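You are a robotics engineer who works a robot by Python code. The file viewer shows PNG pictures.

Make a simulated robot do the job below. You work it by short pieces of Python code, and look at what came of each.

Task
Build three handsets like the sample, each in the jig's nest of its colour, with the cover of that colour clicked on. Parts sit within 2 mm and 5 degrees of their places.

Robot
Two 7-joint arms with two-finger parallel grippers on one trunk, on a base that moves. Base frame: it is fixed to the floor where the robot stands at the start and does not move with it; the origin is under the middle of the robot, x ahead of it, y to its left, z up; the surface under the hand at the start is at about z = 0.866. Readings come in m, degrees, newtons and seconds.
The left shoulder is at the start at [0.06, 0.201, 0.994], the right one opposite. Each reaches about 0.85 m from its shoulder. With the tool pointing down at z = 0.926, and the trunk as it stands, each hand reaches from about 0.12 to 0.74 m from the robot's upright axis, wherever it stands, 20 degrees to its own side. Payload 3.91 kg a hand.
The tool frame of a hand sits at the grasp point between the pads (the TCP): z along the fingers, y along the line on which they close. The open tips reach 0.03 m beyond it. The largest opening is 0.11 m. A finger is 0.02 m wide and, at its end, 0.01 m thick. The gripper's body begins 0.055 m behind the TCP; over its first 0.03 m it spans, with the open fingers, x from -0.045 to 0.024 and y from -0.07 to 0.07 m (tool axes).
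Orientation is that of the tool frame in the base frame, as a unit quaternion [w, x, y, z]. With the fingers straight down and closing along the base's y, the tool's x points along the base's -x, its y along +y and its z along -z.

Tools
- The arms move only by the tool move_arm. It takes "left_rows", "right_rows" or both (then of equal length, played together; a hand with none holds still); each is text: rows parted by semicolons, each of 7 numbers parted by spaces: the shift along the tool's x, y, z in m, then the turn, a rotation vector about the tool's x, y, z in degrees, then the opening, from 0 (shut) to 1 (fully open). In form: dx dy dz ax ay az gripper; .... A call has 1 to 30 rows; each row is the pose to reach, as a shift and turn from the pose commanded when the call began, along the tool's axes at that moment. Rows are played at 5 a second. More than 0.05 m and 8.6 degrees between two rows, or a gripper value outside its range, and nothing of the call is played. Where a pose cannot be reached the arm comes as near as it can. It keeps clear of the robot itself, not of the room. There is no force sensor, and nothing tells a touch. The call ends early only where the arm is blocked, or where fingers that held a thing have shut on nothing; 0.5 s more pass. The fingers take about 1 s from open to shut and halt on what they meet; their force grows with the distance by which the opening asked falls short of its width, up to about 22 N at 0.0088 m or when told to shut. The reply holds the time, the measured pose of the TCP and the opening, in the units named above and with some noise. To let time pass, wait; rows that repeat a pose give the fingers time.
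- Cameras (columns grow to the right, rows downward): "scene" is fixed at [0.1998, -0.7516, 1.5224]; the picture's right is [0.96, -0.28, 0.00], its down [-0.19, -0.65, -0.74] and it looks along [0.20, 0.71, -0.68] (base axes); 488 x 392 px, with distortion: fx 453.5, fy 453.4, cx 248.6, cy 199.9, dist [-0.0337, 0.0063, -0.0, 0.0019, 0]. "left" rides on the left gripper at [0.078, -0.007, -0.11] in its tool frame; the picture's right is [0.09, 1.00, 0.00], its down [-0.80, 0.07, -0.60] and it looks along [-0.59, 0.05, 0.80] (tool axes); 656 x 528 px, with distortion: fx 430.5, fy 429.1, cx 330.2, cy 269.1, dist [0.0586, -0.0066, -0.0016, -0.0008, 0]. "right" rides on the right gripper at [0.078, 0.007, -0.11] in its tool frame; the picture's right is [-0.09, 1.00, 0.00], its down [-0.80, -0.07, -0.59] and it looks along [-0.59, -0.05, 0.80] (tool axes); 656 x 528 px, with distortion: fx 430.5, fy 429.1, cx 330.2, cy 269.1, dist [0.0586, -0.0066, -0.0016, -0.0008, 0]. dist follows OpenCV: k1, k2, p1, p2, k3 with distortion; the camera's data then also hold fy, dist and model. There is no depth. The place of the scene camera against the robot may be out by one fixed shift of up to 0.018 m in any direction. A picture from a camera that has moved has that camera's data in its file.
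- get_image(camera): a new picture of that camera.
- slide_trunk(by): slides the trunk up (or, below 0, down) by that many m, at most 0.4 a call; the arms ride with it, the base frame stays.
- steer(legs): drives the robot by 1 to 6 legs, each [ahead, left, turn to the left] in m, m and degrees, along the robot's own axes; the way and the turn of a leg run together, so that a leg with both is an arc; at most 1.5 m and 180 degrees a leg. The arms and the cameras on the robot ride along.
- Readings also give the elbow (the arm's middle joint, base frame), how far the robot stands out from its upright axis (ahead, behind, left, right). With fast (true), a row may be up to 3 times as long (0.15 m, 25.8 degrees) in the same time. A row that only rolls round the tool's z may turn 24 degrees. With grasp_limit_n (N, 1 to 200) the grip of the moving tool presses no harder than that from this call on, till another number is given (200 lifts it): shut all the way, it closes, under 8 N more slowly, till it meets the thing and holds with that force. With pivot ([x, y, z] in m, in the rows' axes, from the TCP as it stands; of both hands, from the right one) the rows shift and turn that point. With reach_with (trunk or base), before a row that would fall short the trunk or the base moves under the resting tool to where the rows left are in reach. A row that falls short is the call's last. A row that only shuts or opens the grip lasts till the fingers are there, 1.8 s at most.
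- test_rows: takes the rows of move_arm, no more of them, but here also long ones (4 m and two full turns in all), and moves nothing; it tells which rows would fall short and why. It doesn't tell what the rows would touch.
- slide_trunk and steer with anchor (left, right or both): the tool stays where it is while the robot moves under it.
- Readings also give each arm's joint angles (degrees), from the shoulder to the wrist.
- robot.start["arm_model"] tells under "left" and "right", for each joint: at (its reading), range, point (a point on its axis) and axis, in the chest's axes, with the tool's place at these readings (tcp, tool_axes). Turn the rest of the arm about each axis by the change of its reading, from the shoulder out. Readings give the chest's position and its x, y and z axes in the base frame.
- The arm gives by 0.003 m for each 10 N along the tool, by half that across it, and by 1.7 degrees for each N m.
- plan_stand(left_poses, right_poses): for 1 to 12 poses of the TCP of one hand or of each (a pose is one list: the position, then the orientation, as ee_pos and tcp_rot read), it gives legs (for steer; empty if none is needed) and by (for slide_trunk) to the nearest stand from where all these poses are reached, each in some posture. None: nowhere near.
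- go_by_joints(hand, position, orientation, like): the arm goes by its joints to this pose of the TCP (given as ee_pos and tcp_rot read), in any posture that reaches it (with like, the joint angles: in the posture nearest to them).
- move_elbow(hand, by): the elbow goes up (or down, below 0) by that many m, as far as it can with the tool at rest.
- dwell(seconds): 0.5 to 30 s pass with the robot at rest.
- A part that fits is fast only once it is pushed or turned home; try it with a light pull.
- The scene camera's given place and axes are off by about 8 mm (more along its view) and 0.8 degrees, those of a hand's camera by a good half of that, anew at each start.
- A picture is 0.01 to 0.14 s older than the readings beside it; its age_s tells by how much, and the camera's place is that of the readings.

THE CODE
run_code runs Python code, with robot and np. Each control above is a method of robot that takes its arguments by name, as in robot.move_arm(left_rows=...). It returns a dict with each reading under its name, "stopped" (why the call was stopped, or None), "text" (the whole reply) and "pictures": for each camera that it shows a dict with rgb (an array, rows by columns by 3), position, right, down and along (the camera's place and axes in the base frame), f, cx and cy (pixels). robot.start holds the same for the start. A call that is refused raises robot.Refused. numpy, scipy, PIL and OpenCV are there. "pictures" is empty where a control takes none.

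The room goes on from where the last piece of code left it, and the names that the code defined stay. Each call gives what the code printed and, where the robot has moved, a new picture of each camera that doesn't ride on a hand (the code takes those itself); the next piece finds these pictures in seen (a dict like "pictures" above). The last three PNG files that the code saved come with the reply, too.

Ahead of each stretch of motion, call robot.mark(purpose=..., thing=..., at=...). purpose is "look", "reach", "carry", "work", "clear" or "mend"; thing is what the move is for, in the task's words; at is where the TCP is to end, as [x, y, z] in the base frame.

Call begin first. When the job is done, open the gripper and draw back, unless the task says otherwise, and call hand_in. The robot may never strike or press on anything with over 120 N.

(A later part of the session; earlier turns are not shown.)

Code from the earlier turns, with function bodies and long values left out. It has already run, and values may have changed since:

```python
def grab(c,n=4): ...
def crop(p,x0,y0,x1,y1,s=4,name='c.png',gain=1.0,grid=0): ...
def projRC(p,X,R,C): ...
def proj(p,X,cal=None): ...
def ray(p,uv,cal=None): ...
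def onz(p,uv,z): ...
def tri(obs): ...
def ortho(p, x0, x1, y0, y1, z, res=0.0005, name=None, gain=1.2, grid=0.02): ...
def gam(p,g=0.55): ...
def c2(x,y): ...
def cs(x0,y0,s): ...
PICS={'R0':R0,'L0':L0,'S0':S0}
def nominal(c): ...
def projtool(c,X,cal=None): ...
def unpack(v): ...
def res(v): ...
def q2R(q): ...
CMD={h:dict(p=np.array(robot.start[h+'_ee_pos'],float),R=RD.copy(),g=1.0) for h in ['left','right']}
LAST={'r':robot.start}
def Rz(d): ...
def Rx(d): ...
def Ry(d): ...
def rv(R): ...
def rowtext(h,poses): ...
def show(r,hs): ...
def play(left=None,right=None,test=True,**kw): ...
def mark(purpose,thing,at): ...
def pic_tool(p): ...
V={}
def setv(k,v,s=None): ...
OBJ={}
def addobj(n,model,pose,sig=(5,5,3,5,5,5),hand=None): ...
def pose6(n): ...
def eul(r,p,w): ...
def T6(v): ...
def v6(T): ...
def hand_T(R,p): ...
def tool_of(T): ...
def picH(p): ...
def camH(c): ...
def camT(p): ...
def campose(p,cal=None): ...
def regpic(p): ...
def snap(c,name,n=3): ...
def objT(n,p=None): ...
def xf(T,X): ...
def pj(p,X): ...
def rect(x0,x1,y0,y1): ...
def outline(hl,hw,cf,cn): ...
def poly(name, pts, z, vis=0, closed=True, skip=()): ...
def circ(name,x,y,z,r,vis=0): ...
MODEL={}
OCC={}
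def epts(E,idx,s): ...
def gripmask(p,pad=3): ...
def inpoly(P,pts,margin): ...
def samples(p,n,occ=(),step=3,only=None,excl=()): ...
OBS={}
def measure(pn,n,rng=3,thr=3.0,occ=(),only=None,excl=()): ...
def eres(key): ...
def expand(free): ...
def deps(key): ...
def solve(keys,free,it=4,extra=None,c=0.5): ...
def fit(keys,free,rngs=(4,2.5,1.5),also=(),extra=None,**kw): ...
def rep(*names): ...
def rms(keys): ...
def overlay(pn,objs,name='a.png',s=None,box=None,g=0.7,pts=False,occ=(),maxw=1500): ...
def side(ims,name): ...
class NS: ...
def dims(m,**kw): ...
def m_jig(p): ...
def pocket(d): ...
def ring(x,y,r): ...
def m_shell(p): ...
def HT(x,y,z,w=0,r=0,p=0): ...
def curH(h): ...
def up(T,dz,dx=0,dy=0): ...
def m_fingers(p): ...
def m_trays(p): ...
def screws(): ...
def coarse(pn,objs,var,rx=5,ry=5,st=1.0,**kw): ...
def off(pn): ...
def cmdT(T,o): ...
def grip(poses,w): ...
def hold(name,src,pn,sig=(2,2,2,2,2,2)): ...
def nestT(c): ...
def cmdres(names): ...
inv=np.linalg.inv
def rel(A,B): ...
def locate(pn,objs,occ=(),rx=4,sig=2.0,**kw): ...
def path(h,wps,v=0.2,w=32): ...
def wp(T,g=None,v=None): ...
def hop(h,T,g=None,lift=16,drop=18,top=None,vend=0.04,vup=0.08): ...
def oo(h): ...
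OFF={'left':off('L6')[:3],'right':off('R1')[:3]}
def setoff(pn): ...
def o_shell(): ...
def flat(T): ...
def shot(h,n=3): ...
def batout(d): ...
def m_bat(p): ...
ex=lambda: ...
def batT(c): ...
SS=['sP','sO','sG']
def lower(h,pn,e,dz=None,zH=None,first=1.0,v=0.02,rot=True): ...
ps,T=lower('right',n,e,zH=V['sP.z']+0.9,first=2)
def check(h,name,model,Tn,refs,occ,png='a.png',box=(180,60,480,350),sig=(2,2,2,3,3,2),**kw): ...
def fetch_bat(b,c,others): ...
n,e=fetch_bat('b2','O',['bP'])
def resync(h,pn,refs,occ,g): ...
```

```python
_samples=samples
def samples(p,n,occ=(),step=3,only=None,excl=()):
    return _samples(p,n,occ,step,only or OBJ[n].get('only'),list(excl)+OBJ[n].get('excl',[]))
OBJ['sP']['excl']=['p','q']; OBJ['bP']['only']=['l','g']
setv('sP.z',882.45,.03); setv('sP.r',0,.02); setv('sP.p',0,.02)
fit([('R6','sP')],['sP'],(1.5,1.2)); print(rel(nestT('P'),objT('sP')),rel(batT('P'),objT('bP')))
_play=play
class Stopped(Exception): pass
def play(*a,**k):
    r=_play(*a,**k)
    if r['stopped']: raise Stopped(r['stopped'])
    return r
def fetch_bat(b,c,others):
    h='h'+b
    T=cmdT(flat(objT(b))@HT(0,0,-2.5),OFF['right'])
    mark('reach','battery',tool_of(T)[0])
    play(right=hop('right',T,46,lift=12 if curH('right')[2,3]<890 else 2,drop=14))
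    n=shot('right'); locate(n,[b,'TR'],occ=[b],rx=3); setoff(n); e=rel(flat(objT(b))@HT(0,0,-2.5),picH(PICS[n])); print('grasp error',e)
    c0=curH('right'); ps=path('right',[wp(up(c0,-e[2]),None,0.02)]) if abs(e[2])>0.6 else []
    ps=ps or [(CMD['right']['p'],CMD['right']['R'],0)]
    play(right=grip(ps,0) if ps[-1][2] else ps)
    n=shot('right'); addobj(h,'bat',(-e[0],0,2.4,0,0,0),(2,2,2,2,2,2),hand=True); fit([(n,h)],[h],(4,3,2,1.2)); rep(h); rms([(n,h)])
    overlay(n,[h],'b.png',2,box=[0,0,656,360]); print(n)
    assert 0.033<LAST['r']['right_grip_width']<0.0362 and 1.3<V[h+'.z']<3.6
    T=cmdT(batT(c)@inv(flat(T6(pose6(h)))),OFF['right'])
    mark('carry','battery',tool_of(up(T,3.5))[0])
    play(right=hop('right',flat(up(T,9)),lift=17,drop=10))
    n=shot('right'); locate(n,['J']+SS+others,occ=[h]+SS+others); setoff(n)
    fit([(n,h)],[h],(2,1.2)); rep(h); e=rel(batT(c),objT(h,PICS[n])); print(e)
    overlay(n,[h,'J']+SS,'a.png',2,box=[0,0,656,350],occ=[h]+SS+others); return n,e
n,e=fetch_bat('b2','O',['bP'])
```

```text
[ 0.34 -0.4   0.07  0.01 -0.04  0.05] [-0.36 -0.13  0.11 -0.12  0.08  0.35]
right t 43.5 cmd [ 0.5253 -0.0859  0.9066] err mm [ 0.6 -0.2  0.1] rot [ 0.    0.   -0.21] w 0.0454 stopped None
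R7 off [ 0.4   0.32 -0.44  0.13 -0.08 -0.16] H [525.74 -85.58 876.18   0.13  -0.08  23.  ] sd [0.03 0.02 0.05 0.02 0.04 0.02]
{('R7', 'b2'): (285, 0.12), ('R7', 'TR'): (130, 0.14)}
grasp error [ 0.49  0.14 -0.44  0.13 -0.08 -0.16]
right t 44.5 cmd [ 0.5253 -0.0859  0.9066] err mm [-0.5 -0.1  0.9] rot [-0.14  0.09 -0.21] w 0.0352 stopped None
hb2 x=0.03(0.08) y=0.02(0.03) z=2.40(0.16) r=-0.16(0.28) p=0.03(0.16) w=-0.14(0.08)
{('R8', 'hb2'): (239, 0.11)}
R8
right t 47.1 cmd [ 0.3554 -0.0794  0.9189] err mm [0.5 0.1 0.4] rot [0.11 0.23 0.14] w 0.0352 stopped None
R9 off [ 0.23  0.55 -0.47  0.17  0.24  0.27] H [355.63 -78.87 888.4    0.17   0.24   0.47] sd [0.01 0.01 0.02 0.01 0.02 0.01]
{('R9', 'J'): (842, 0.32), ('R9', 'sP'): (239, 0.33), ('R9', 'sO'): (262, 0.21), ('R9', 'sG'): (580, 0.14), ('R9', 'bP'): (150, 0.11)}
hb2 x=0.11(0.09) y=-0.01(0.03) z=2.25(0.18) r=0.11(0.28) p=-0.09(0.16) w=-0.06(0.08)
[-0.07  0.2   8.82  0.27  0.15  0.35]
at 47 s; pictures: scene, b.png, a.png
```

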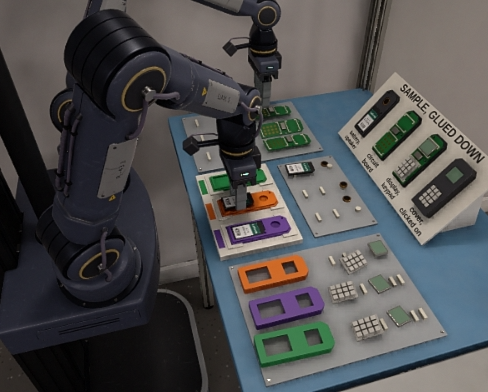

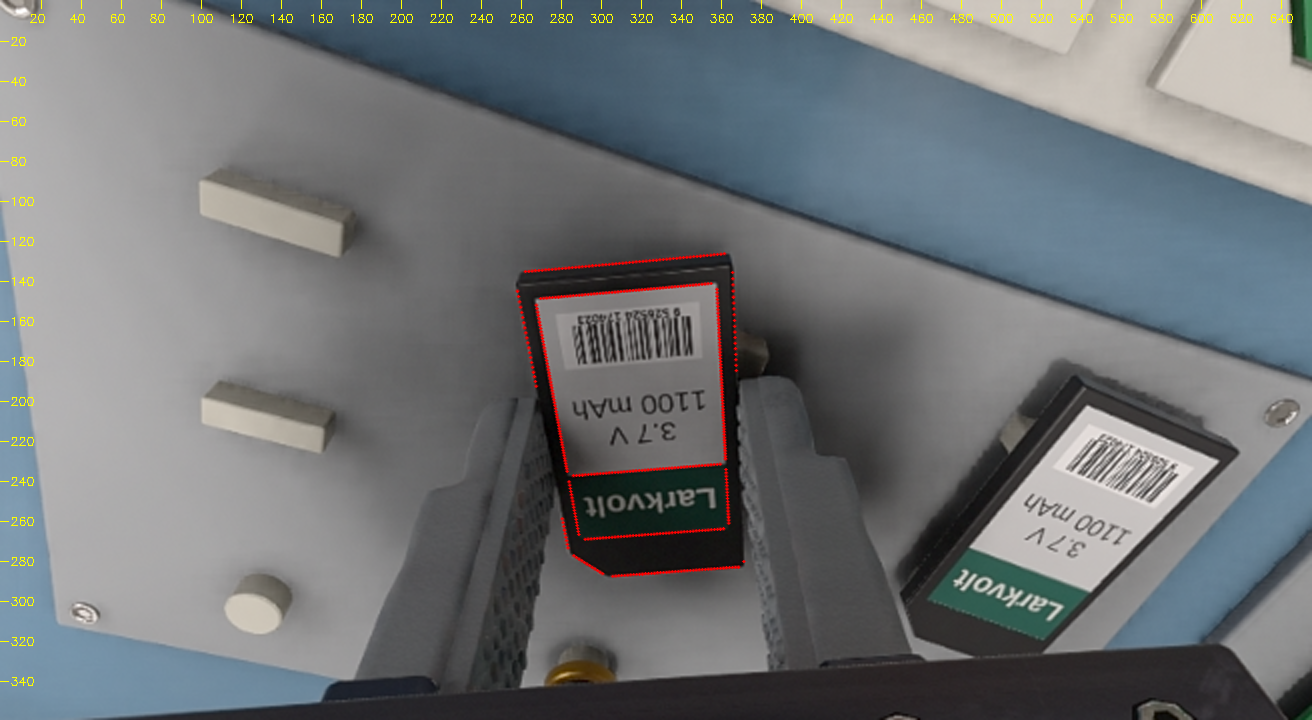

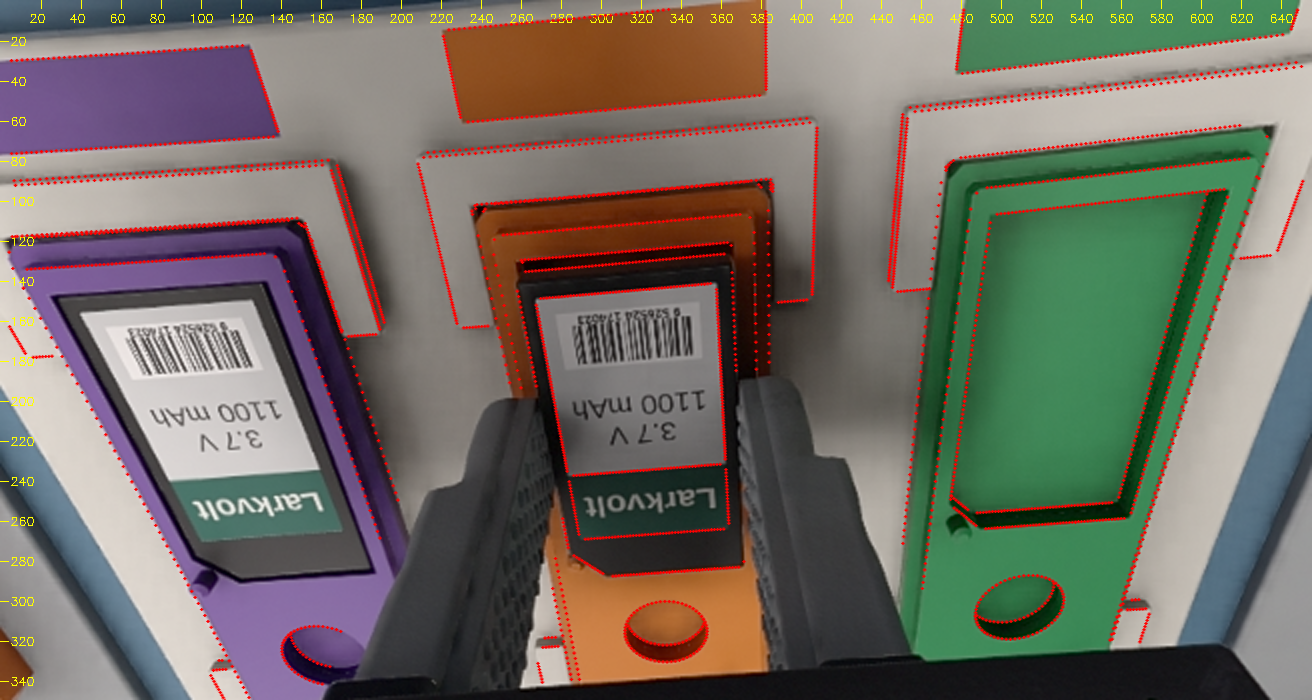

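```python
ps,T=lower('right',n,e,zH=V['sO.z']+1.3,first=1.5)
mark('carry','battery',tool_of(T)[0])
play(right=grip(ps,47))
OBJ['sO']['excl']=['p','q']
es=check('right','bO','bat',batT('O'),['J','bP']+SS,SS,png='c.png',only=['l','g']); OBJ['bO']['only']=['l','g']
assert abs(es[2])<0.6 and max(abs(es[3:5]))<1
fit([('R7','b1'),('L0','b1')],['b1'],(3,2,1.2)); rep('b1')
n,e=fetch_bat('b1','G',['bP','bO'])
```

```text
right t 48.6 cmd [ 0.3555 -0.0796  0.9142] err mm [-0.1 -0.1  0.2] rot [ 0.11 -0.11 -0.02] w 0.0469 stopped None
R10 off [-0.18  0.5  -0.17 -0.02 -0.14 -0.02] H [355.29 -79.12 884.02  -0.02  -0.14   0.  ] sd [0.01 0.01 0.02 0.01 0.02 0.01]
{('R10', 'J'): (806, 0.31), ('R10', 'bP'): (152, 0.11), ('R10', 'sP'): (198, 0.38), ('R10', 'sO'): (313, 0.16), ('R10', 'sG'): (530, 0.11)}
seat error bO [-0.34 -0.17  0.04 -0.06  0.06  0.07]
{('R10', 'bO'): (149, 0.08)}
b1 x=524.67(0.03) y=0.57(0.04) z=879.20(0.05) r=-0.02(0.08) p=0.01(0.08) w=-5.71(0.09)
right t 51.2 cmd [0.5244 0.     0.9072] err mm [-0.   1.5  0.1] rot [-0.1   0.23 -0.02] w 0.0469 stopped None
R11 off [-0.45  0.89 -0.66 -0.12  0.05  0.  ] H [523.99   0.91 876.5   -0.12   0.05  -5.71] sd [0.04 0.02 0.08 0.05 0.05 0.03]
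{('R11', 'b1'): (275, 0.12), ('R11', 'TR'): (75, 0.19)}
grasp error [-0.71  0.27 -0.2  -0.12  0.05  0.  ]
right t 52.2 cmd [0.5244 0.     0.9072] err mm [0.1 1.2 0.4] rot [-0.1   0.23 -0.02] w 0.0352 stopped None
hb1 x=1.08(0.09) y=0.01(0.03) z=2.26(0.17) r=0.00(0.27) p=-0.11(0.15) w=-0.25(0.08)
{('R12', 'hb1'): (238, 0.1)}
R12
right t 54.6 cmd [ 0.3547 -0.      0.9193] err mm [ 0.1  0.8 -0.5] rot [-0.11 -0.12  0.28] w 0.0352 stopped None
R13 off [-0.08  0.72 -0.52 -0.14 -0.04  0.16] H [354.58   0.7  888.76  -0.14  -0.04   0.68] sd [0.02 0.02 0.05 0.02 0.02 0.01]
{('R13', 'J'): (619, 0.31), ('R13', 'sP'): (74, 0.17), ('R13', 'sO'): (233, 0.15), ('R13', 'sG'): (247, 0.26), ('R13', 'bO'): (148, 0.13)}
hb1 x=1.12(0.09) y=-0.01(0.03) z=2.17(0.17) r=0.29(0.27) p=-0.06(0.15) w=-0.24(0.07)
[ 0.4  -0.18  9.06  0.15 -0.1   0.17]
at 55 s; pictures: scene, c.png, b.png, a.png
```

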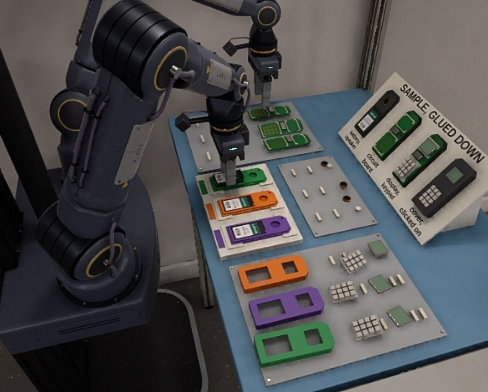

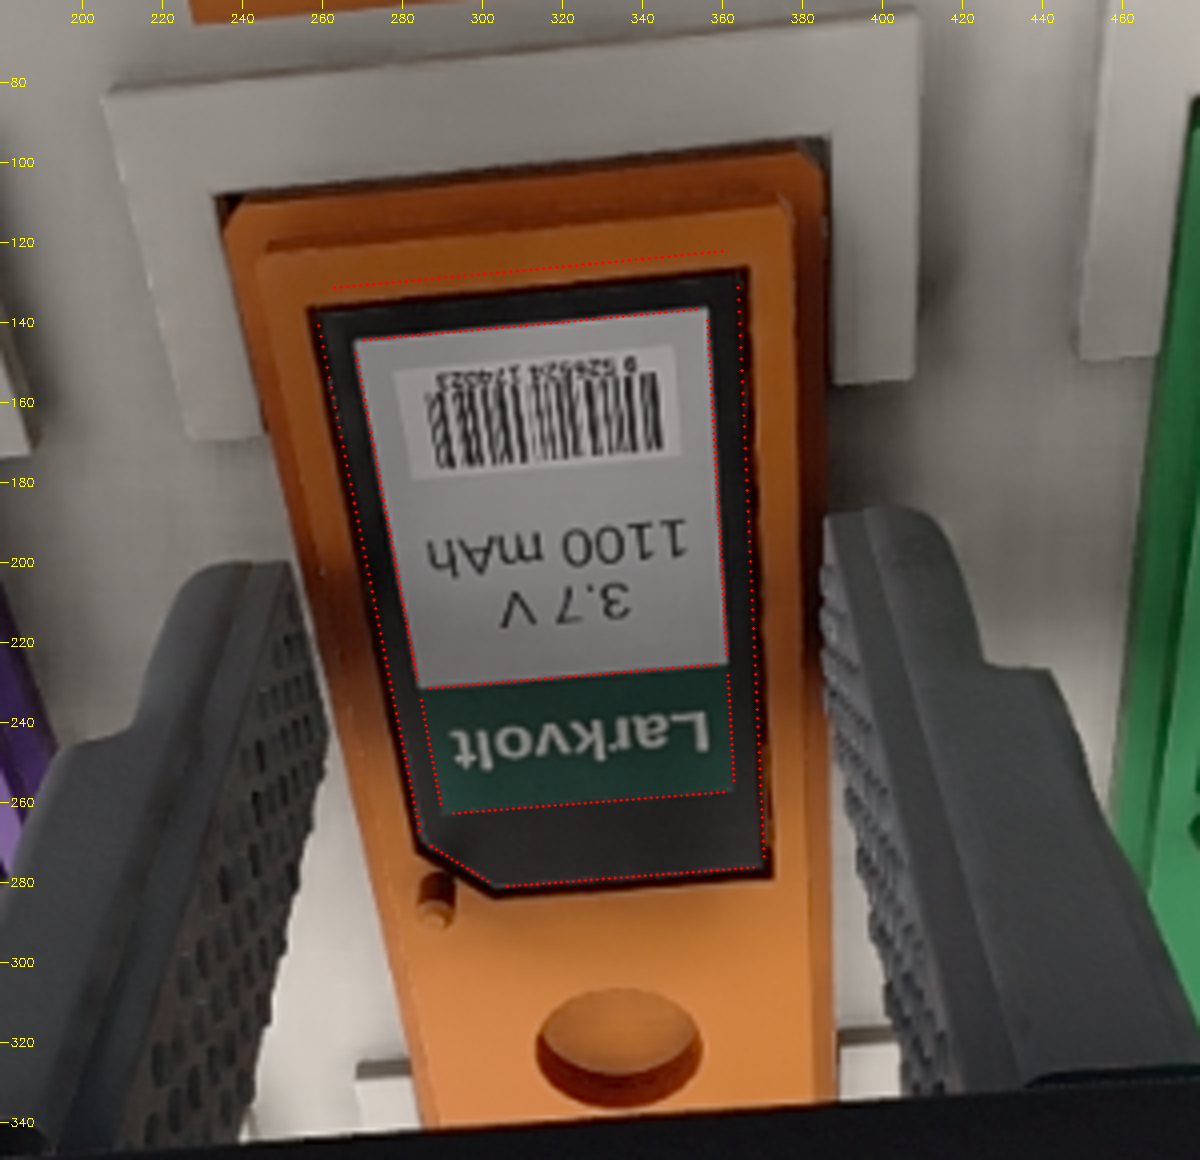

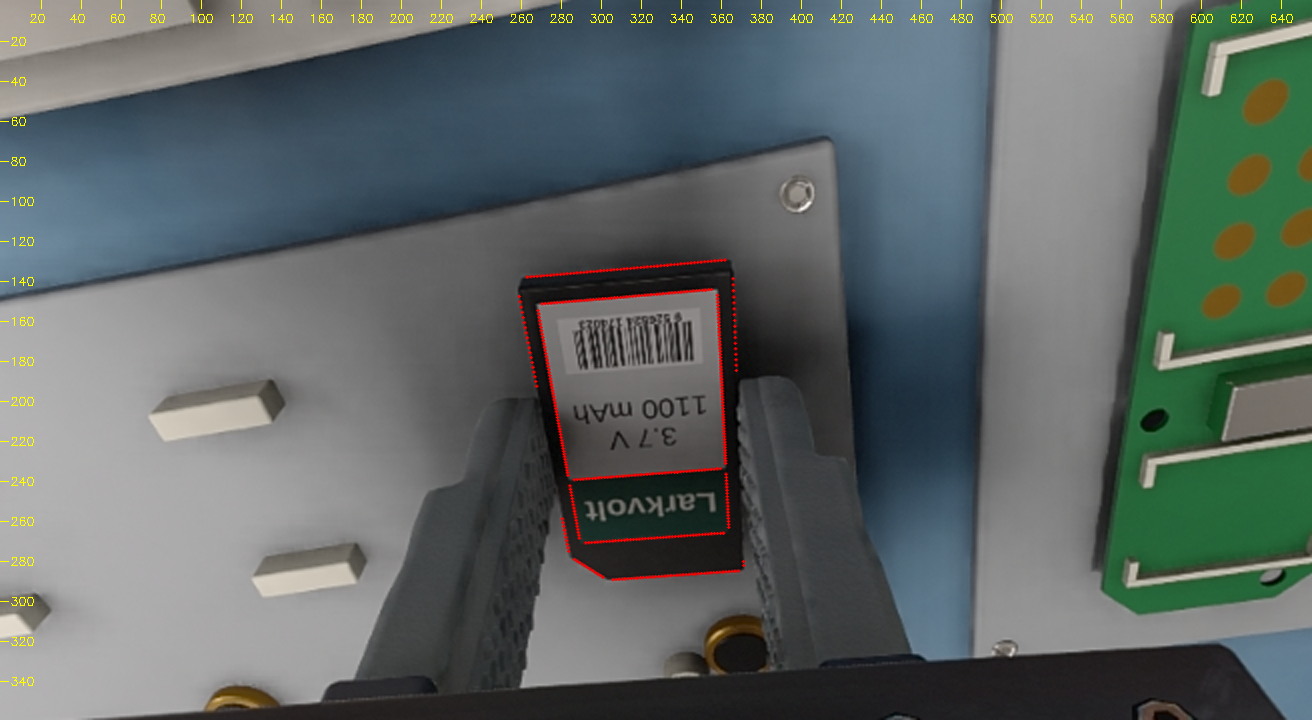

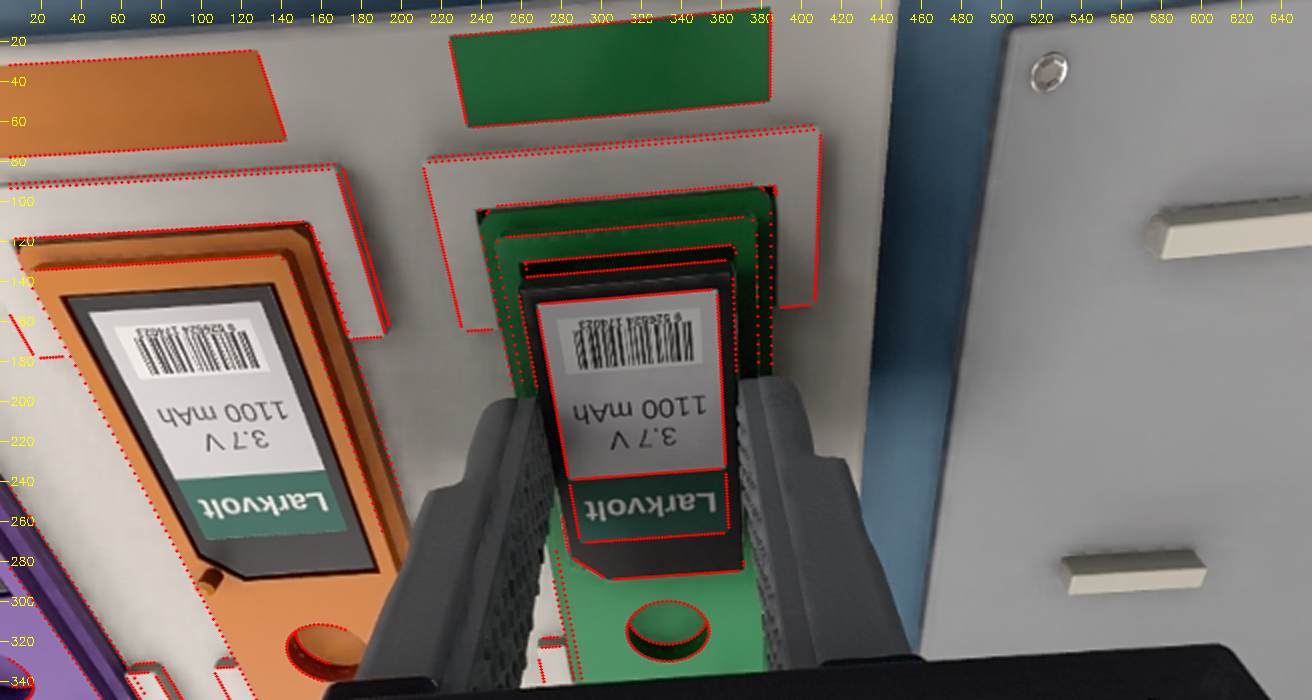

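```python
ps,T=lower('right',n,e*[0.5,1,1,1,1,1],zH=V['sG.z']+1.3,first=1.5)
mark('carry','battery',tool_of(T)[0])
play(right=grip(ps,47))
OBJ['sG']['excl']=['p','q']
es=check('right','bG','bat',batT('G'),['J','bO']+SS,SS,png=None,only=['l','g']); OBJ['bG']['only']=['l','g']
ZT=V['J.z']+V['trays.z']; print(ZT)
dims('spk',r=(8.8,1),ri=(6.6,1),t=(5,1),dz=(0.1,.1))
MODEL['spk']=lambda p:(lambda d: circ('t',0,0,0,d.r,-1)+circ('b',0,0,-d.t,d.r,1)+circ('i',0,0,d.dz,d.ri))(NS('spk'))
OCC['spk']=lambda:[(ring(0,0,V['spk.r']),0,[]),(ring(0,0,V['spk.r']),-V['spk.t'],[])]
dims('ped',r=(6,1)); MODEL['ped']=lambda p: circ('t',0,0,0,V['ped.r']); OCC['ped']=lambda:[(ring(0,0,V['ped.r']),z,[]) for z in (0,-3,-6)]
sg=(5,5,3,.1,.1,.1)
addobj('k1','spk',(590.5,11,870,0,0,0),sg); addobj('k2','spk',(596,-80,879,0,0,0),sg); addobj('k3','spk',(590.5,-116,870,0,0,0),sg)
addobj('pd1','ped',(596.5,-3.5,873.8,0,0,0),(3,3,.1,.1,.1,.1)); addobj('pd3','ped',(596.5,-154,873.8,0,0,0),(3,3,.1,.1,.1,.1))
K=[('L0','k1'),('R11','k1'),('R0','k2'),('R7','k2'),('R11','k2'),('R0','k3'),('R2','k3'),('L0','k3'),('L0','pd1'),('R11','pd1'),('L0','pd3'),('R2','pd3'),('R7','pd3'),('R0','pd3')]
fit(K,['k1','k2','k3','pd1','pd3','spk','ped'],(3,2,1.2),occ=['pd1'],extra=lambda:np.array([V['k1.z']-ZT-V['spk.t'],V['k3.z']-ZT-V['spk.t'],V['k2.z']-9-ZT-V['spk.t']])/0.3); rep('k1','k2','k3','pd1','pd3','spk','ped'); rms(K)
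side([overlay('L0',['k1','pd1'],None,8),overlay('R11',['k1','pd1'],None,8),overlay('R2',['k3'],None,8),overlay('R0',['k2'],None,8)],'a.png')
```

```text
right t 56.1 cmd [0.3545 0.0002 0.9143] err mm [ 0.6  0.9 -0.3] rot [-0.11 -0.    0.16] w 0.0471 stopped None
R14 off [ 0.16  0.82 -0.27 -0.14  0.    0.13] H [354.62   0.97 884.02  -0.14   0.     0.65] sd [0.02 0.02 0.04 0.02 0.02 0.01]
{('R14', 'J'): (607, 0.31), ('R14', 'bO'): (152, 0.12), ('R14', 'sP'): (60, 0.23), ('R14', 'sO'): (197, 0.16), ('R14', 'sG'): (296, 0.2)}
seat error bG [ 0.21  0.06 -0.22 -0.1  -0.03  0.05]
{('R14', 'bG'): (149, 0.08)}
864.7880383902778
k1 x=591.61(0.24) y=10.78(0.05) z=869.30(0.30) r=0.00(0.10) p=0.01(0.10) w=0.00(0.10)
k2 x=597.16(0.32) y=-78.79(0.12) z=877.82(0.35) r=0.00(0.10) p=-0.01(0.10) w=-0.00(0.10)
k3 x=590.95(0.33) y=-115.61(0.19) z=868.88(0.36) r=-0.00(0.10) p=0.00(0.10) w=-0.00(0.10)
pd1 x=596.66(0.15) y=-3.66(0.19) z=873.78(0.10) r=-0.00(0.10) p=-0.01(0.10) w=0.00(0.10)
pd3 x=596.99(0.12) y=-153.73(0.07) z=873.74(0.10) r=0.00(0.10) p=-0.01(0.10) w=-0.00(0.10)
spk r=8.76(0.07) ri=7.03(0.07) t=4.09(0.21) dz=0.14(0.09)
ped r=5.82(0.05)
{('L0', 'k1'): (27, 0.21), ('R11', 'k1'): (42, 0.17), ('R0', 'k2'): (21, 0.31), ('R7', 'k2'): (13, 0.62), ('R0', 'k3'): (20, 0.25), ('L0', 'pd1'): (11, 0.2), ('R11', 'pd1'): (2, 0.14), ('L0', 'pd3'): (4, 0.35), ('R2', 'pd3'): (19, 0.21), ('R7', 'pd3'): (24, 0.11), ('R0', 'pd3'): (8, 0.09)}
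Traceback (most recent call last):
  File "code33", line 17, in <module>
    side([overlay('L0',['k1','pd1'],None,8),overlay('R11',['k1','pd1'],None,8),overlay('R2',['k3'],None,8),overlay('R0',['k2'],None,8)],'a.png')
                                                                               ~~~~~~~^^^^^^^^^^^^^^^^^^^^
  File "code11", line 176, in overlay
    if box is None: box=[int(max(0,allu[:,0].min()-14)),int(max(0,allu[:,1].min()-14)),int(min(Wd,allu[:,0].max()+14)),int(min(H,allu[:,1].max()+14))]
                                   ~~~~~~~~~~~~~^^
ValueError: zero-size array to reduction operation minimum which has no identity
at 56 s; pictures: scene
```

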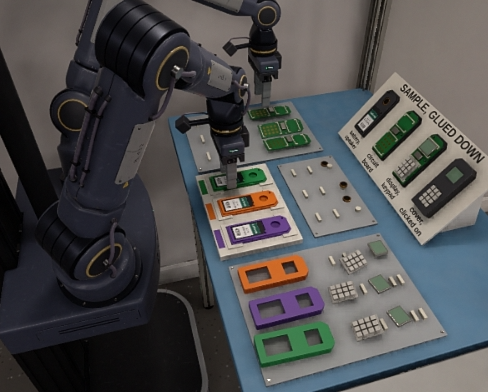

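```python
BS=['bP','bO','bG']
T=cmdT(flat(objT('k2')),OFF['right'])
mark('reach','speaker',tool_of(up(T,-2))[0])
play(right=hop('right',up(T,7),29,lift=12,drop=8))
n=shot('right'); locate(n,['TR','pd3','pd1','k1'],rx=2,occ=['pd1']); setoff(n); measure(n,'F',1.5,thr=1.5)
K2=[(n,o) for o in ['k1','k2','k3','pd1','pd3','TR']]
exs=lambda:np.array([V['k1.z']-ZT-V['spk.t'],V['k3.z']-ZT-V['spk.t'],V['k2.z']-9-ZT-V['spk.t']])/0.15
fit(K+K2,['k1','k2','k3','pd1','pd3','spk','ped',n],(2,1.2),occ=['pd1'],extra=exs); rep('k1','k2','k3','pd1','pd3','spk','ped'); rms(K2); print(off(n))
overlay(n,['k1','k2','k3','pd1','pd3','TR','F'],'a.png',3,box=[60,100,600,350],occ=['pd1']);
overlay(n,['k2','k3'],'b.png',8);
```

```text
right t 58.9 cmd [ 0.5972 -0.0795  0.9153] err mm [ 0.9 -0.6 -0.5] rot [-0.11  0.    0.  ] w 0.0294 stopped None
R15 off [ 0.85 -0.71 -0.47 -0.15 -0.04  0.05] H [598.09 -80.22 884.86  -0.15  -0.04   0.05] sd [0.06 0.07 0.05 0.04 0.06 0.03]
{('R15', 'TR'): (84, 0.24), ('R15', 'pd3'): (27, 0.57), ('R15', 'pd1'): (19, 0.61), ('R15', 'k1'): (78, 0.25)}
k1 x=591.13(0.09) y=10.84(0.04) z=869.88(0.13) r=0.00(0.10) p=0.02(0.10) w=0.00(0.10)
k2 x=597.46(0.12) y=-78.87(0.07) z=878.52(0.17) r=-0.00(0.10) p=0.00(0.10) w=-0.00(0.10)
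k3 x=590.33(0.11) y=-115.99(0.08) z=869.64(0.18) r=-0.00(0.10) p=-0.01(0.10) w=0.00(0.10)
pd1 x=596.74(0.12) y=-3.65(0.10) z=873.79(0.09) r=-0.00(0.10) p=-0.00(0.10) w=0.00(0.10)
pd3 x=597.11(0.10) y=-153.67(0.07) z=873.68(0.09) r=-0.00(0.10) p=-0.01(0.10) w=0.00(0.10)
spk r=8.63(0.04) ri=7.01(0.03) t=4.75(0.14) dz=0.16(0.08)
ped r=5.83(0.04)
{('R15', 'k1'): (80, 0.15), ('R15', 'k2'): (72, 0.29), ('R15', 'k3'): (68, 0.19), ('R15', 'pd1'): (20, 0.43), ('R15', 'pd3'): (27, 0.36), ('R15', 'TR'): (84, 0.1)}
[ 0.71014 -0.48325 -0.43609 -0.23752 -0.04392  0.08738]
at 59 s; pictures: scene, a.png, b.png
```

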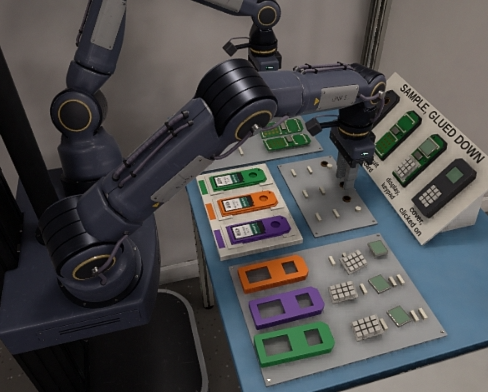

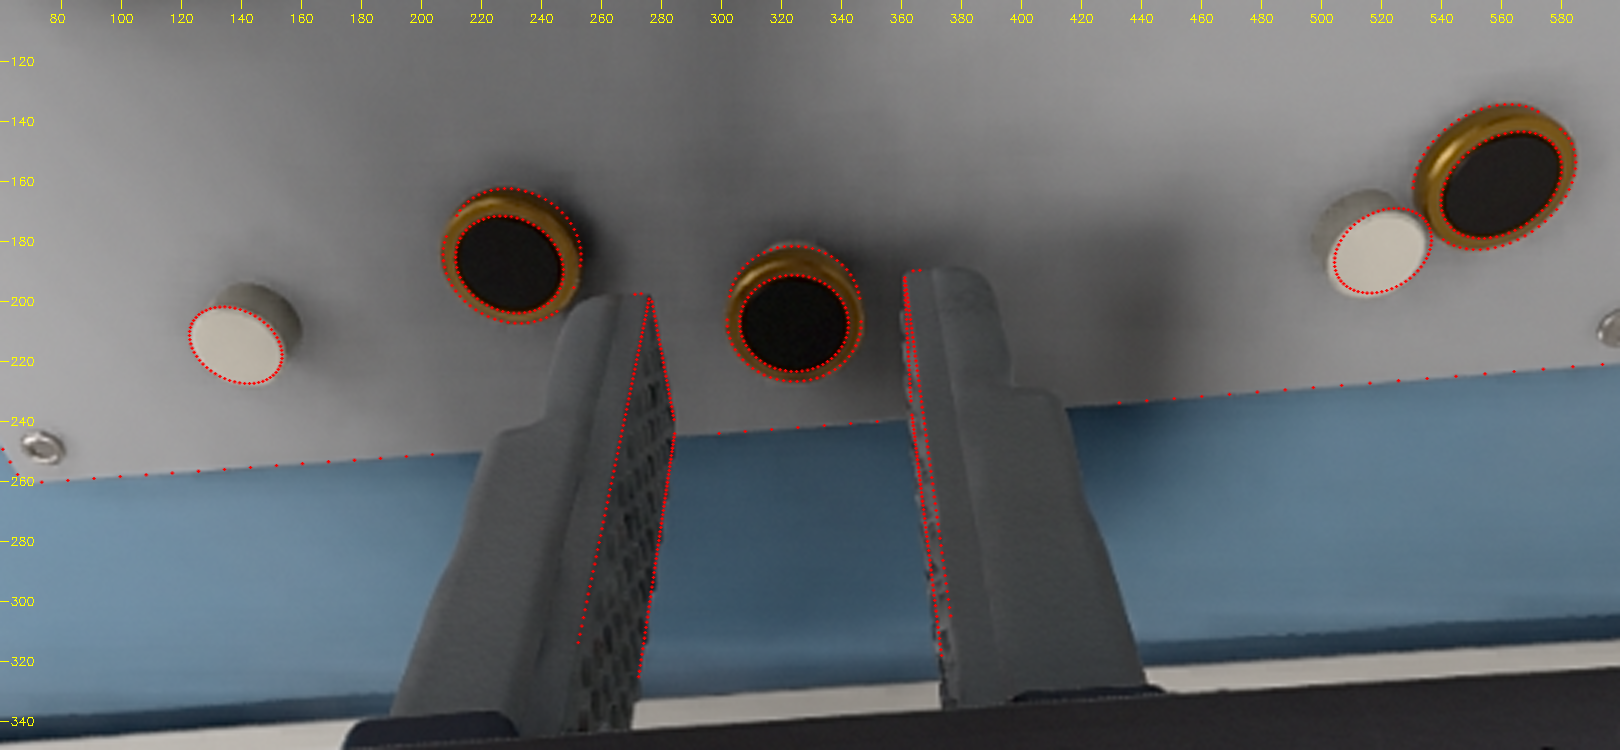

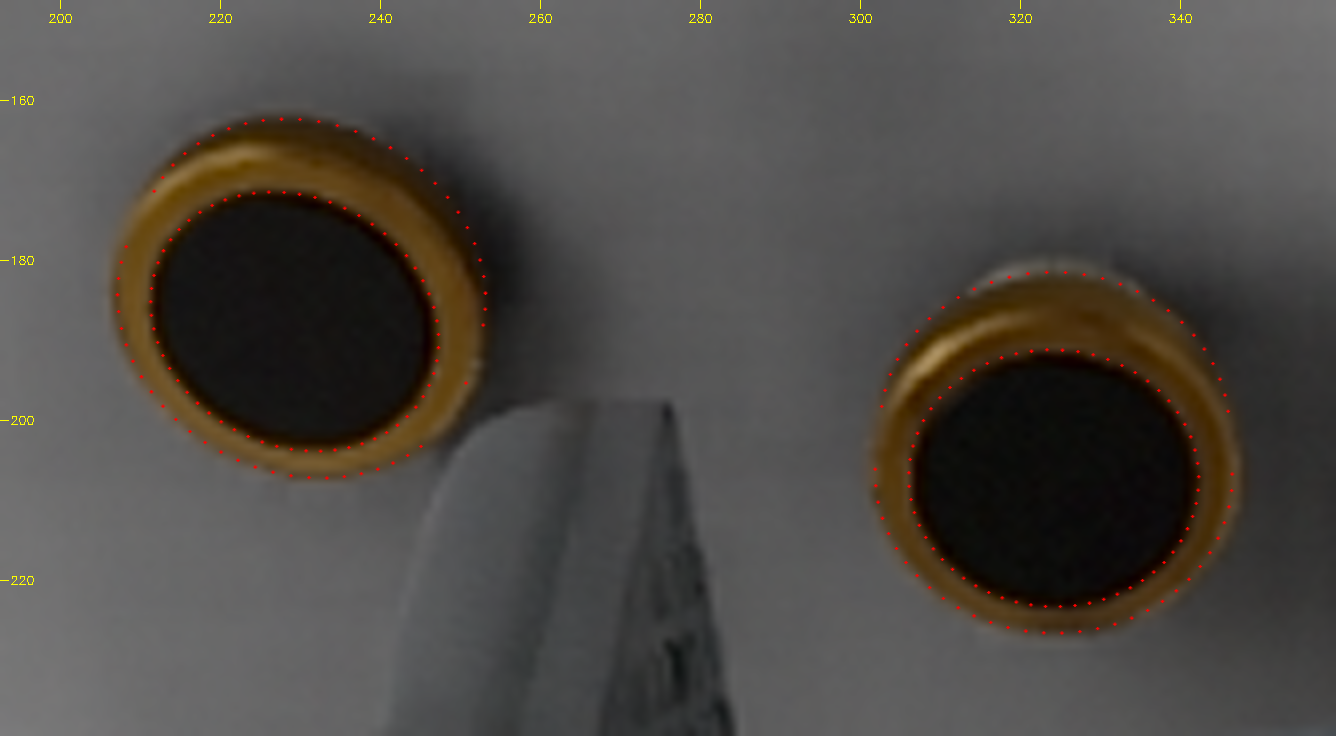

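```python
setoff(n)
dims('spk',e=(0.7,.5)); setv('spk.t',4.8,.1)
MODEL['spk']=lambda p:(lambda d: circ('t',0,0,-d.e,d.r,-1)+circ('b',0,0,-d.t+d.e,d.r,1)+circ('i',0,0,d.dz,d.ri))(NS('spk'))
OCC['spk']=lambda:[(ring(0,0,V['spk.r']),-V['spk.e'],[]),(ring(0,0,V['spk.r']),-V['spk.t']+V['spk.e'],[])]
fit(K+K2,['k1','k2','k3','pd1','pd3','spk','ped',n],(1.5,1.2),occ=['pd1'],extra=exs); rep('k1','k2','k3','spk'); setoff(n)
def spkT(c): return objT('s'+c)@HT(V['shell.sx'],0,V['shell.sz']+V['spk.t'])
def held_spk(k,refs):
    h='h'+k; n=shot('right'); locate(n,refs,rx=0,occ=[k,'pd1']); setoff(n)
    hold(h,k,n,(2,2,.15,1,1,.01)); setv(h+'.w',0,.01); fit([(n,h)],[h],(4,3,2,1.2)); rep(h); rms([(n,h)])
    overlay(n,[h],'b.png',5,box=[240,150,400,280])
    assert 0.016<LAST['r']['right_grip_width']<0.0185 and 1.3<V[h+'.z']<3.6
def carry_spk(k,c,others,lift=17):
    h='h'+k
    T=cmdT(flat(spkT(c))@inv(flat(T6(pose6(h)))),[0.1,0.5,-0.4])
    mark('carry','speaker',tool_of(up(T,4))[0])
    play(right=hop('right',flat(up(T,9.5)),lift=lift,drop=12))
    n=shot('right'); locate(n,['J']+SS+BS,occ=[h]+SS+BS+others); setoff(n)
    fit([(n,h)],[h],(2,1.2),only=['i']); rep(h); e=rel(spkT(c),objT(h,PICS[n])); print(e)
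    overlay(n,[h,'J']+SS,'a.png',4,box=[180,100,480,340],occ=[h]+SS+others); return n,e
T=cmdT(flat(objT('k2'))@HT(0,0,-2.4),OFF['right'])
mark('reach','speaker',tool_of(T)[0])
play(right=grip(path('right',[wp(T,24,0.025)]),0),grasp_limit_n=12)
held_spk('k2',['TR','k1','k3','pd3','pd1'])
n,e=carry_spk('k2','O',[])
```

```text
k1 x=591.11(0.09) y=10.83(0.04) z=869.97(0.11) r=0.02(0.10) p=-0.00(0.10) w=0.00(0.10)
k2 x=597.61(0.11) y=-78.84(0.06) z=878.53(0.14) r=0.01(0.10) p=-0.00(0.10) w=-0.00(0.10)
k3 x=590.20(0.10) y=-116.08(0.08) z=869.76(0.15) r=-0.01(0.10) p=0.00(0.10) w=-0.00(0.10)
spk r=8.95(0.04) ri=7.00(0.03) t=4.87(0.09) dz=0.11(0.07) e=0.76(0.10)
right t 60.5 cmd [ 0.5969 -0.0783  0.9066] err mm [0.8 0.8 0.9] rot [0.   0.11 0.11] w 0.0169 stopped None
R16 off [ 0.7  -0.1   0.07  0.16  0.07  0.1 ] H [597.62 -78.41 876.64   0.16   0.07   0.1 ] sd [0.03 0.04 0.04 0.03 0.06 0.02]
{('R16', 'TR'): (77, 0.12), ('R16', 'k1'): (83, 0.12), ('R16', 'k3'): (79, 0.13), ('R16', 'pd3'): (29, 0.49), ('R16', 'pd1'): (24, 0.61)}
hk2 x=-0.28(0.09) y=-0.97(0.07) z=1.89(0.15) r=-0.39(0.84) p=-0.13(0.64) w=-0.00(0.01)
{('R16', 'hk2'): (26, 0.21)}
right t 63.1 cmd [ 0.4119 -0.0785  0.9194] err mm [-0.9 -0.3 -0. ] rot [0.11 0.11 0.05] w 0.0169 stopped None
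R17 off [-0.65  0.15 -0.45  0.06  0.1   0.06] H [411.3  -78.4  888.99   0.06   0.1    0.13] sd [0.02 0.01 0.02 0.02 0.03 0.01]
{('R17', 'J'): (262, 0.31), ('R17', 'sP'): (254, 0.18), ('R17', 'sO'): (191, 0.16), ('R17', 'sG'): (305, 0.45), ('R17', 'bP'): (120, 0.1), ('R17', 'bO'): (135, 0.11), ('R17', 'bG'): (124, 0.25)}
hk2 x=-0.27(0.13) y=-0.99(0.13) z=1.90(0.15) r=-0.26(0.96) p=-0.43(0.93) w=0.00(0.01)
[-0.74 -0.37  9.45 -0.21 -0.32  0.06]
at 63 s; pictures: scene, b.png, a.png
```

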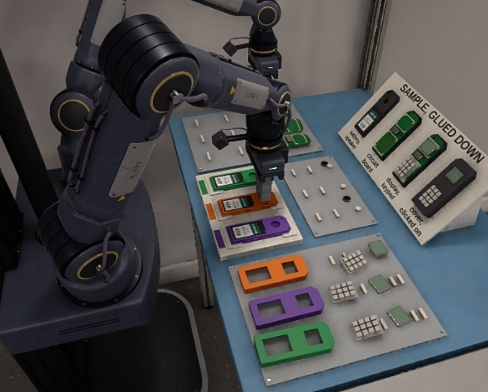

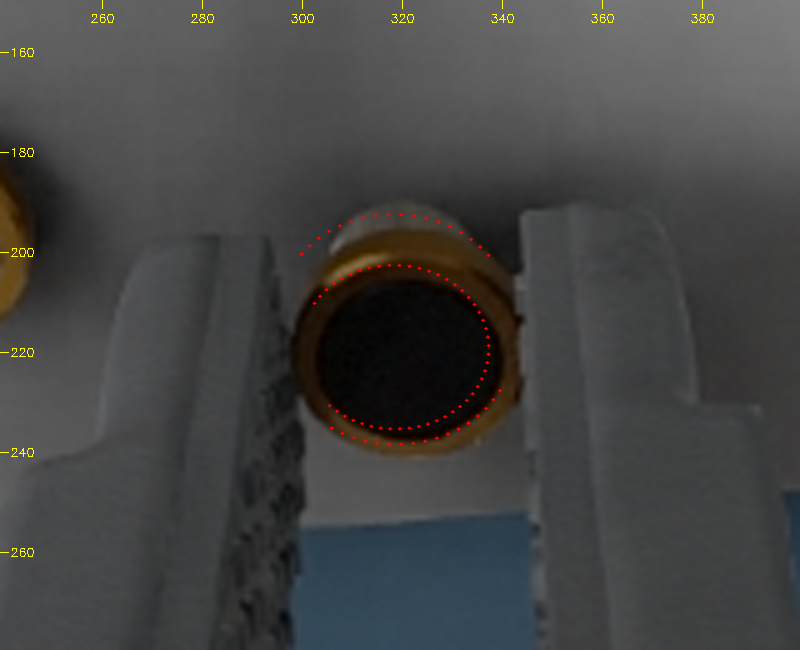

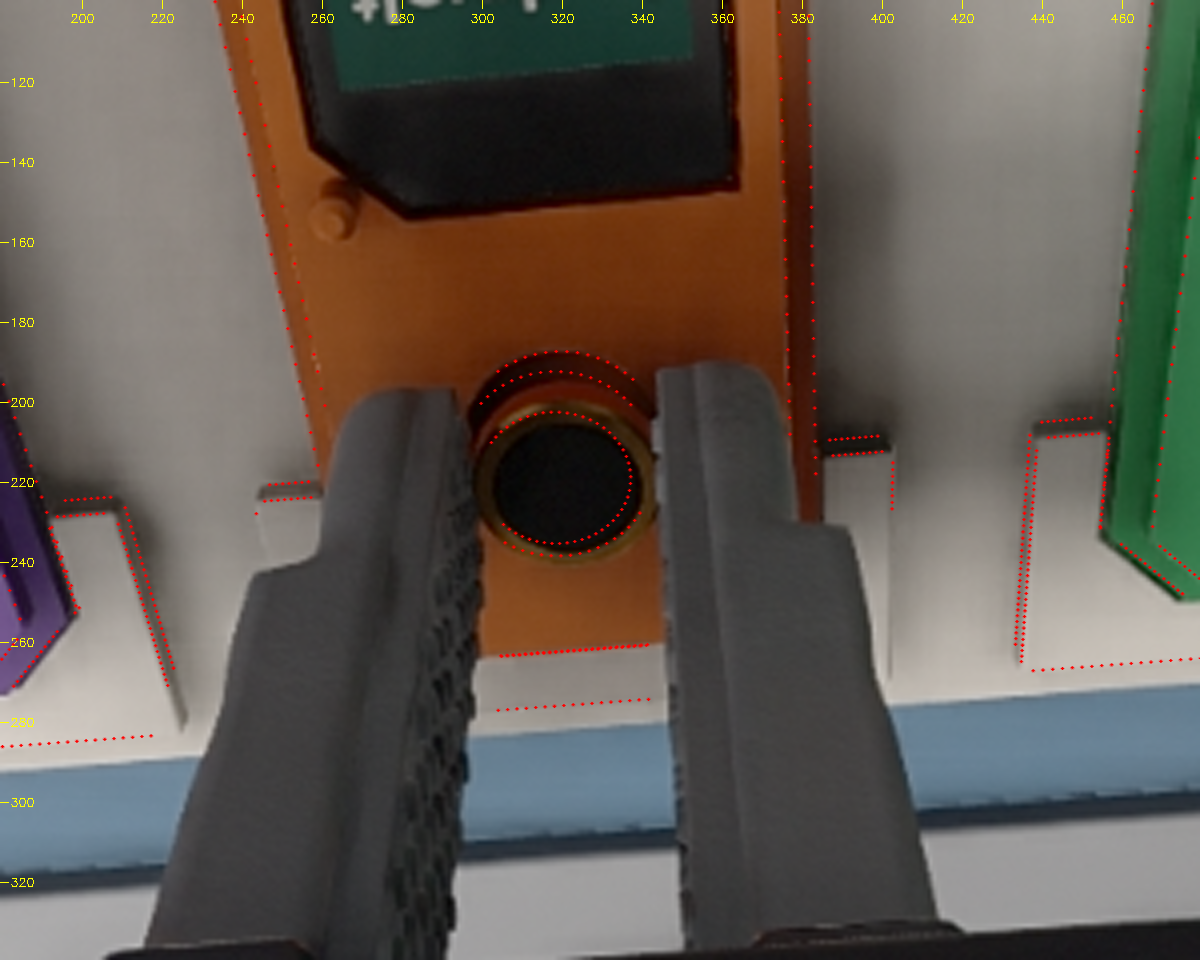

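```python
h='hk2'; setv(h+'.y',0,.15); setv(h+'.x',0.7,2)
fit([(n,h),('R16',h)],[h],(2,1.5,1.2),only=['i','t'],thr=1.0); rep(h); rms([(n,h),('R16',h)])
fit([(n,'sO')],['sO:xyw'],(1.5,1.2),thr=1.5); rep('sO')
e=rel(spkT('O'),objT(h,PICS[n])); print(e)
overlay(n,[h,'sO'],'a.png',8,box=[240,150,400,280],occ=[h],pts=True,g=0.5);
overlay(n,['J']+SS+BS,'b.png',2,box=[0,0,656,350],occ=[h]+SS,pts=False);
```

```text
hk2 x=0.91(0.10) y=-0.01(0.06) z=1.90(0.15) r=-0.64(0.72) p=-0.00(0.55) w=-0.00(0.01)
{('R17', 'hk2'): (44, 0.14), ('R16', 'hk2'): (44, 0.12)}
sO x=377.88(0.04) y=-79.04(0.03) z=882.43(0.19) r=0.01(0.03) p=-0.01(0.03) w=0.04(0.07)
[ 0.4   0.61  9.45 -0.59  0.11  0.09]
at 63 s; pictures: a.png, b.png
```

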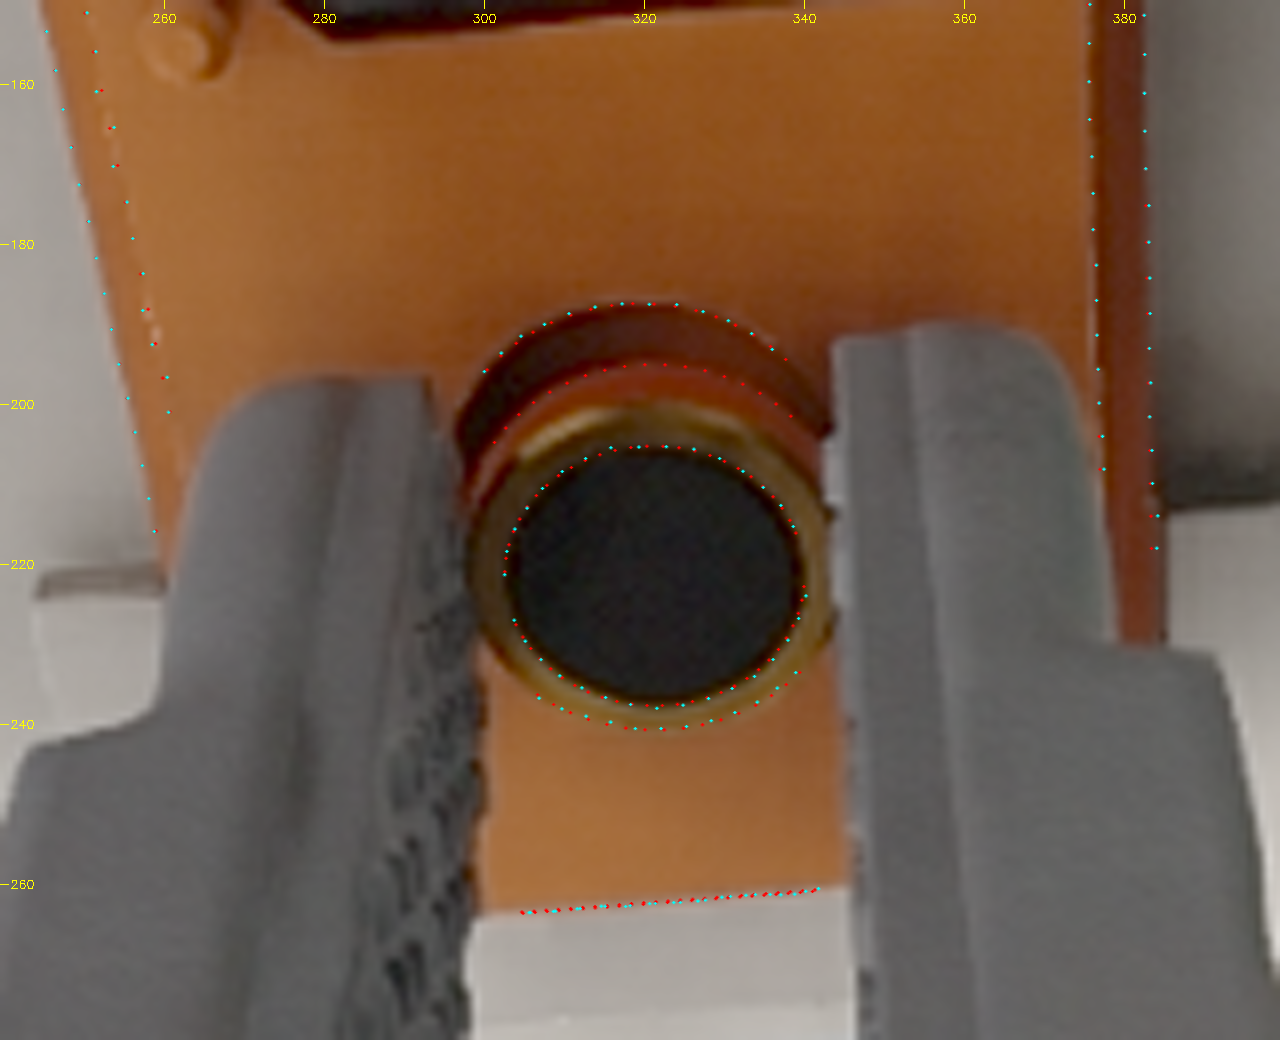

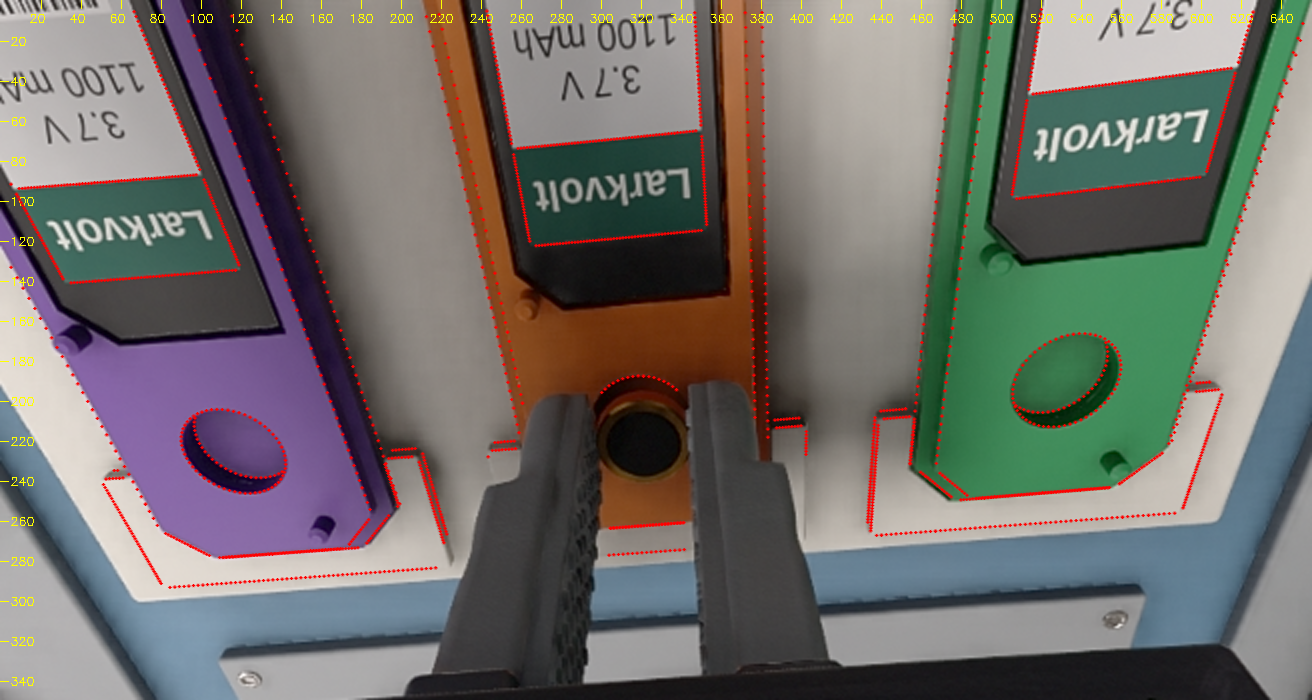

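```python
def put_spk(n,e,c):
    ps,T=lower('right',n,e,zH=V['s'+c+'.z']+1.1,first=1.5,rot=False)
    mark('carry','speaker',tool_of(T)[0])
    play(right=grip(ps,26))
    n=shot('right'); name='k'+c; addobj(name,'spk',v6(spkT(c)),(1,1,2,5,5,.01)); OBJ['s'+c]['excl']=['p','q','s','u']; OBJ[name]['only']=['i']
    locate(n,['J']+SS+BS,occ=SS+BS,rx=0); setoff(n)
    fit([(n,name)],[name],(3,2,1.2),thr=1.0); e=rel(spkT(c),objT(name)); print('seat error',e); rep(name)
    overlay(n,[name],'c.png',7,box=[250,160,390,270],g=0.5); return e
put_spk(n,e,'O')
d=pose6('pd1')[:2]-pose6('k1')[:2]; print(d,np.linalg.norm(d),np.degrees(np.arctan2(d[1],d[0])))
def clear_ped(yaw,ox):
    q=Rz(-yaw)[:2,:2]@d; q[0]+=ox
    return np.hypot(max(0,abs(q[0])-10),max(0,8.4-abs(q[1])))-5.9
for yaw in (-40,-45,-50,-55,-60,-70): print(yaw,[round(clear_ped(yaw,ox),1) for ox in (0,2,3,4,5)])
```

```text
right t 64.6 cmd [ 0.4115 -0.0792  0.914 ] err mm [-0.3 -0.6 -0.3] rot [-0.    0.23  0.05] w 0.0259 stopped None
R18 off [-0.21  0.42 -0.36  0.13  0.09  0.16] H [411.34 -78.73 883.62   0.13   0.09   0.23] sd [0.02 0.01 0.02 0.02 0.03 0.01]
{('R18', 'J'): (237, 0.27), ('R18', 'sP'): (236, 0.21), ('R18', 'sO'): (144, 0.27), ('R18', 'sG'): (276, 0.43), ('R18', 'bP'): (119, 0.22), ('R18', 'bO'): (140, 0.16), ('R18', 'bG'): (131, 0.59)}
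seat error [ 0.16  0.39  0.14 -0.14 -0.25  0.  ]
kO x=411.98(0.59) y=-78.63(0.10) z=881.58(1.04) r=-0.13(1.95) p=-0.26(1.57) w=0.04(0.01)
[  5.77058 -14.50124] 15.607224397313898 -68.30055572904831
-40 [np.float64(-2.0), np.float64(-0.1), np.float64(0.9), np.float64(1.9), np.float64(2.9)]
-45 [np.float64(-1.0), np.float64(0.8), np.float64(1.8), np.float64(2.7), np.float64(3.7)]
-50 [np.float64(0.1), np.float64(1.8), np.float64(2.7), np.float64(3.6), np.float64(4.5)]
-55 [np.float64(1.2), np.float64(2.7), np.float64(3.6), np.float64(4.5), np.float64(5.4)]
-60 [np.float64(2.3), np.float64(3.8), np.float64(4.5), np.float64(5.4), np.float64(6.2)]
-70 [np.float64(3.8), np.float64(5.1), np.float64(5.8), np.float64(6.6), np.float64(7.3)]
at 65 s; pictures: scene, c.png
```

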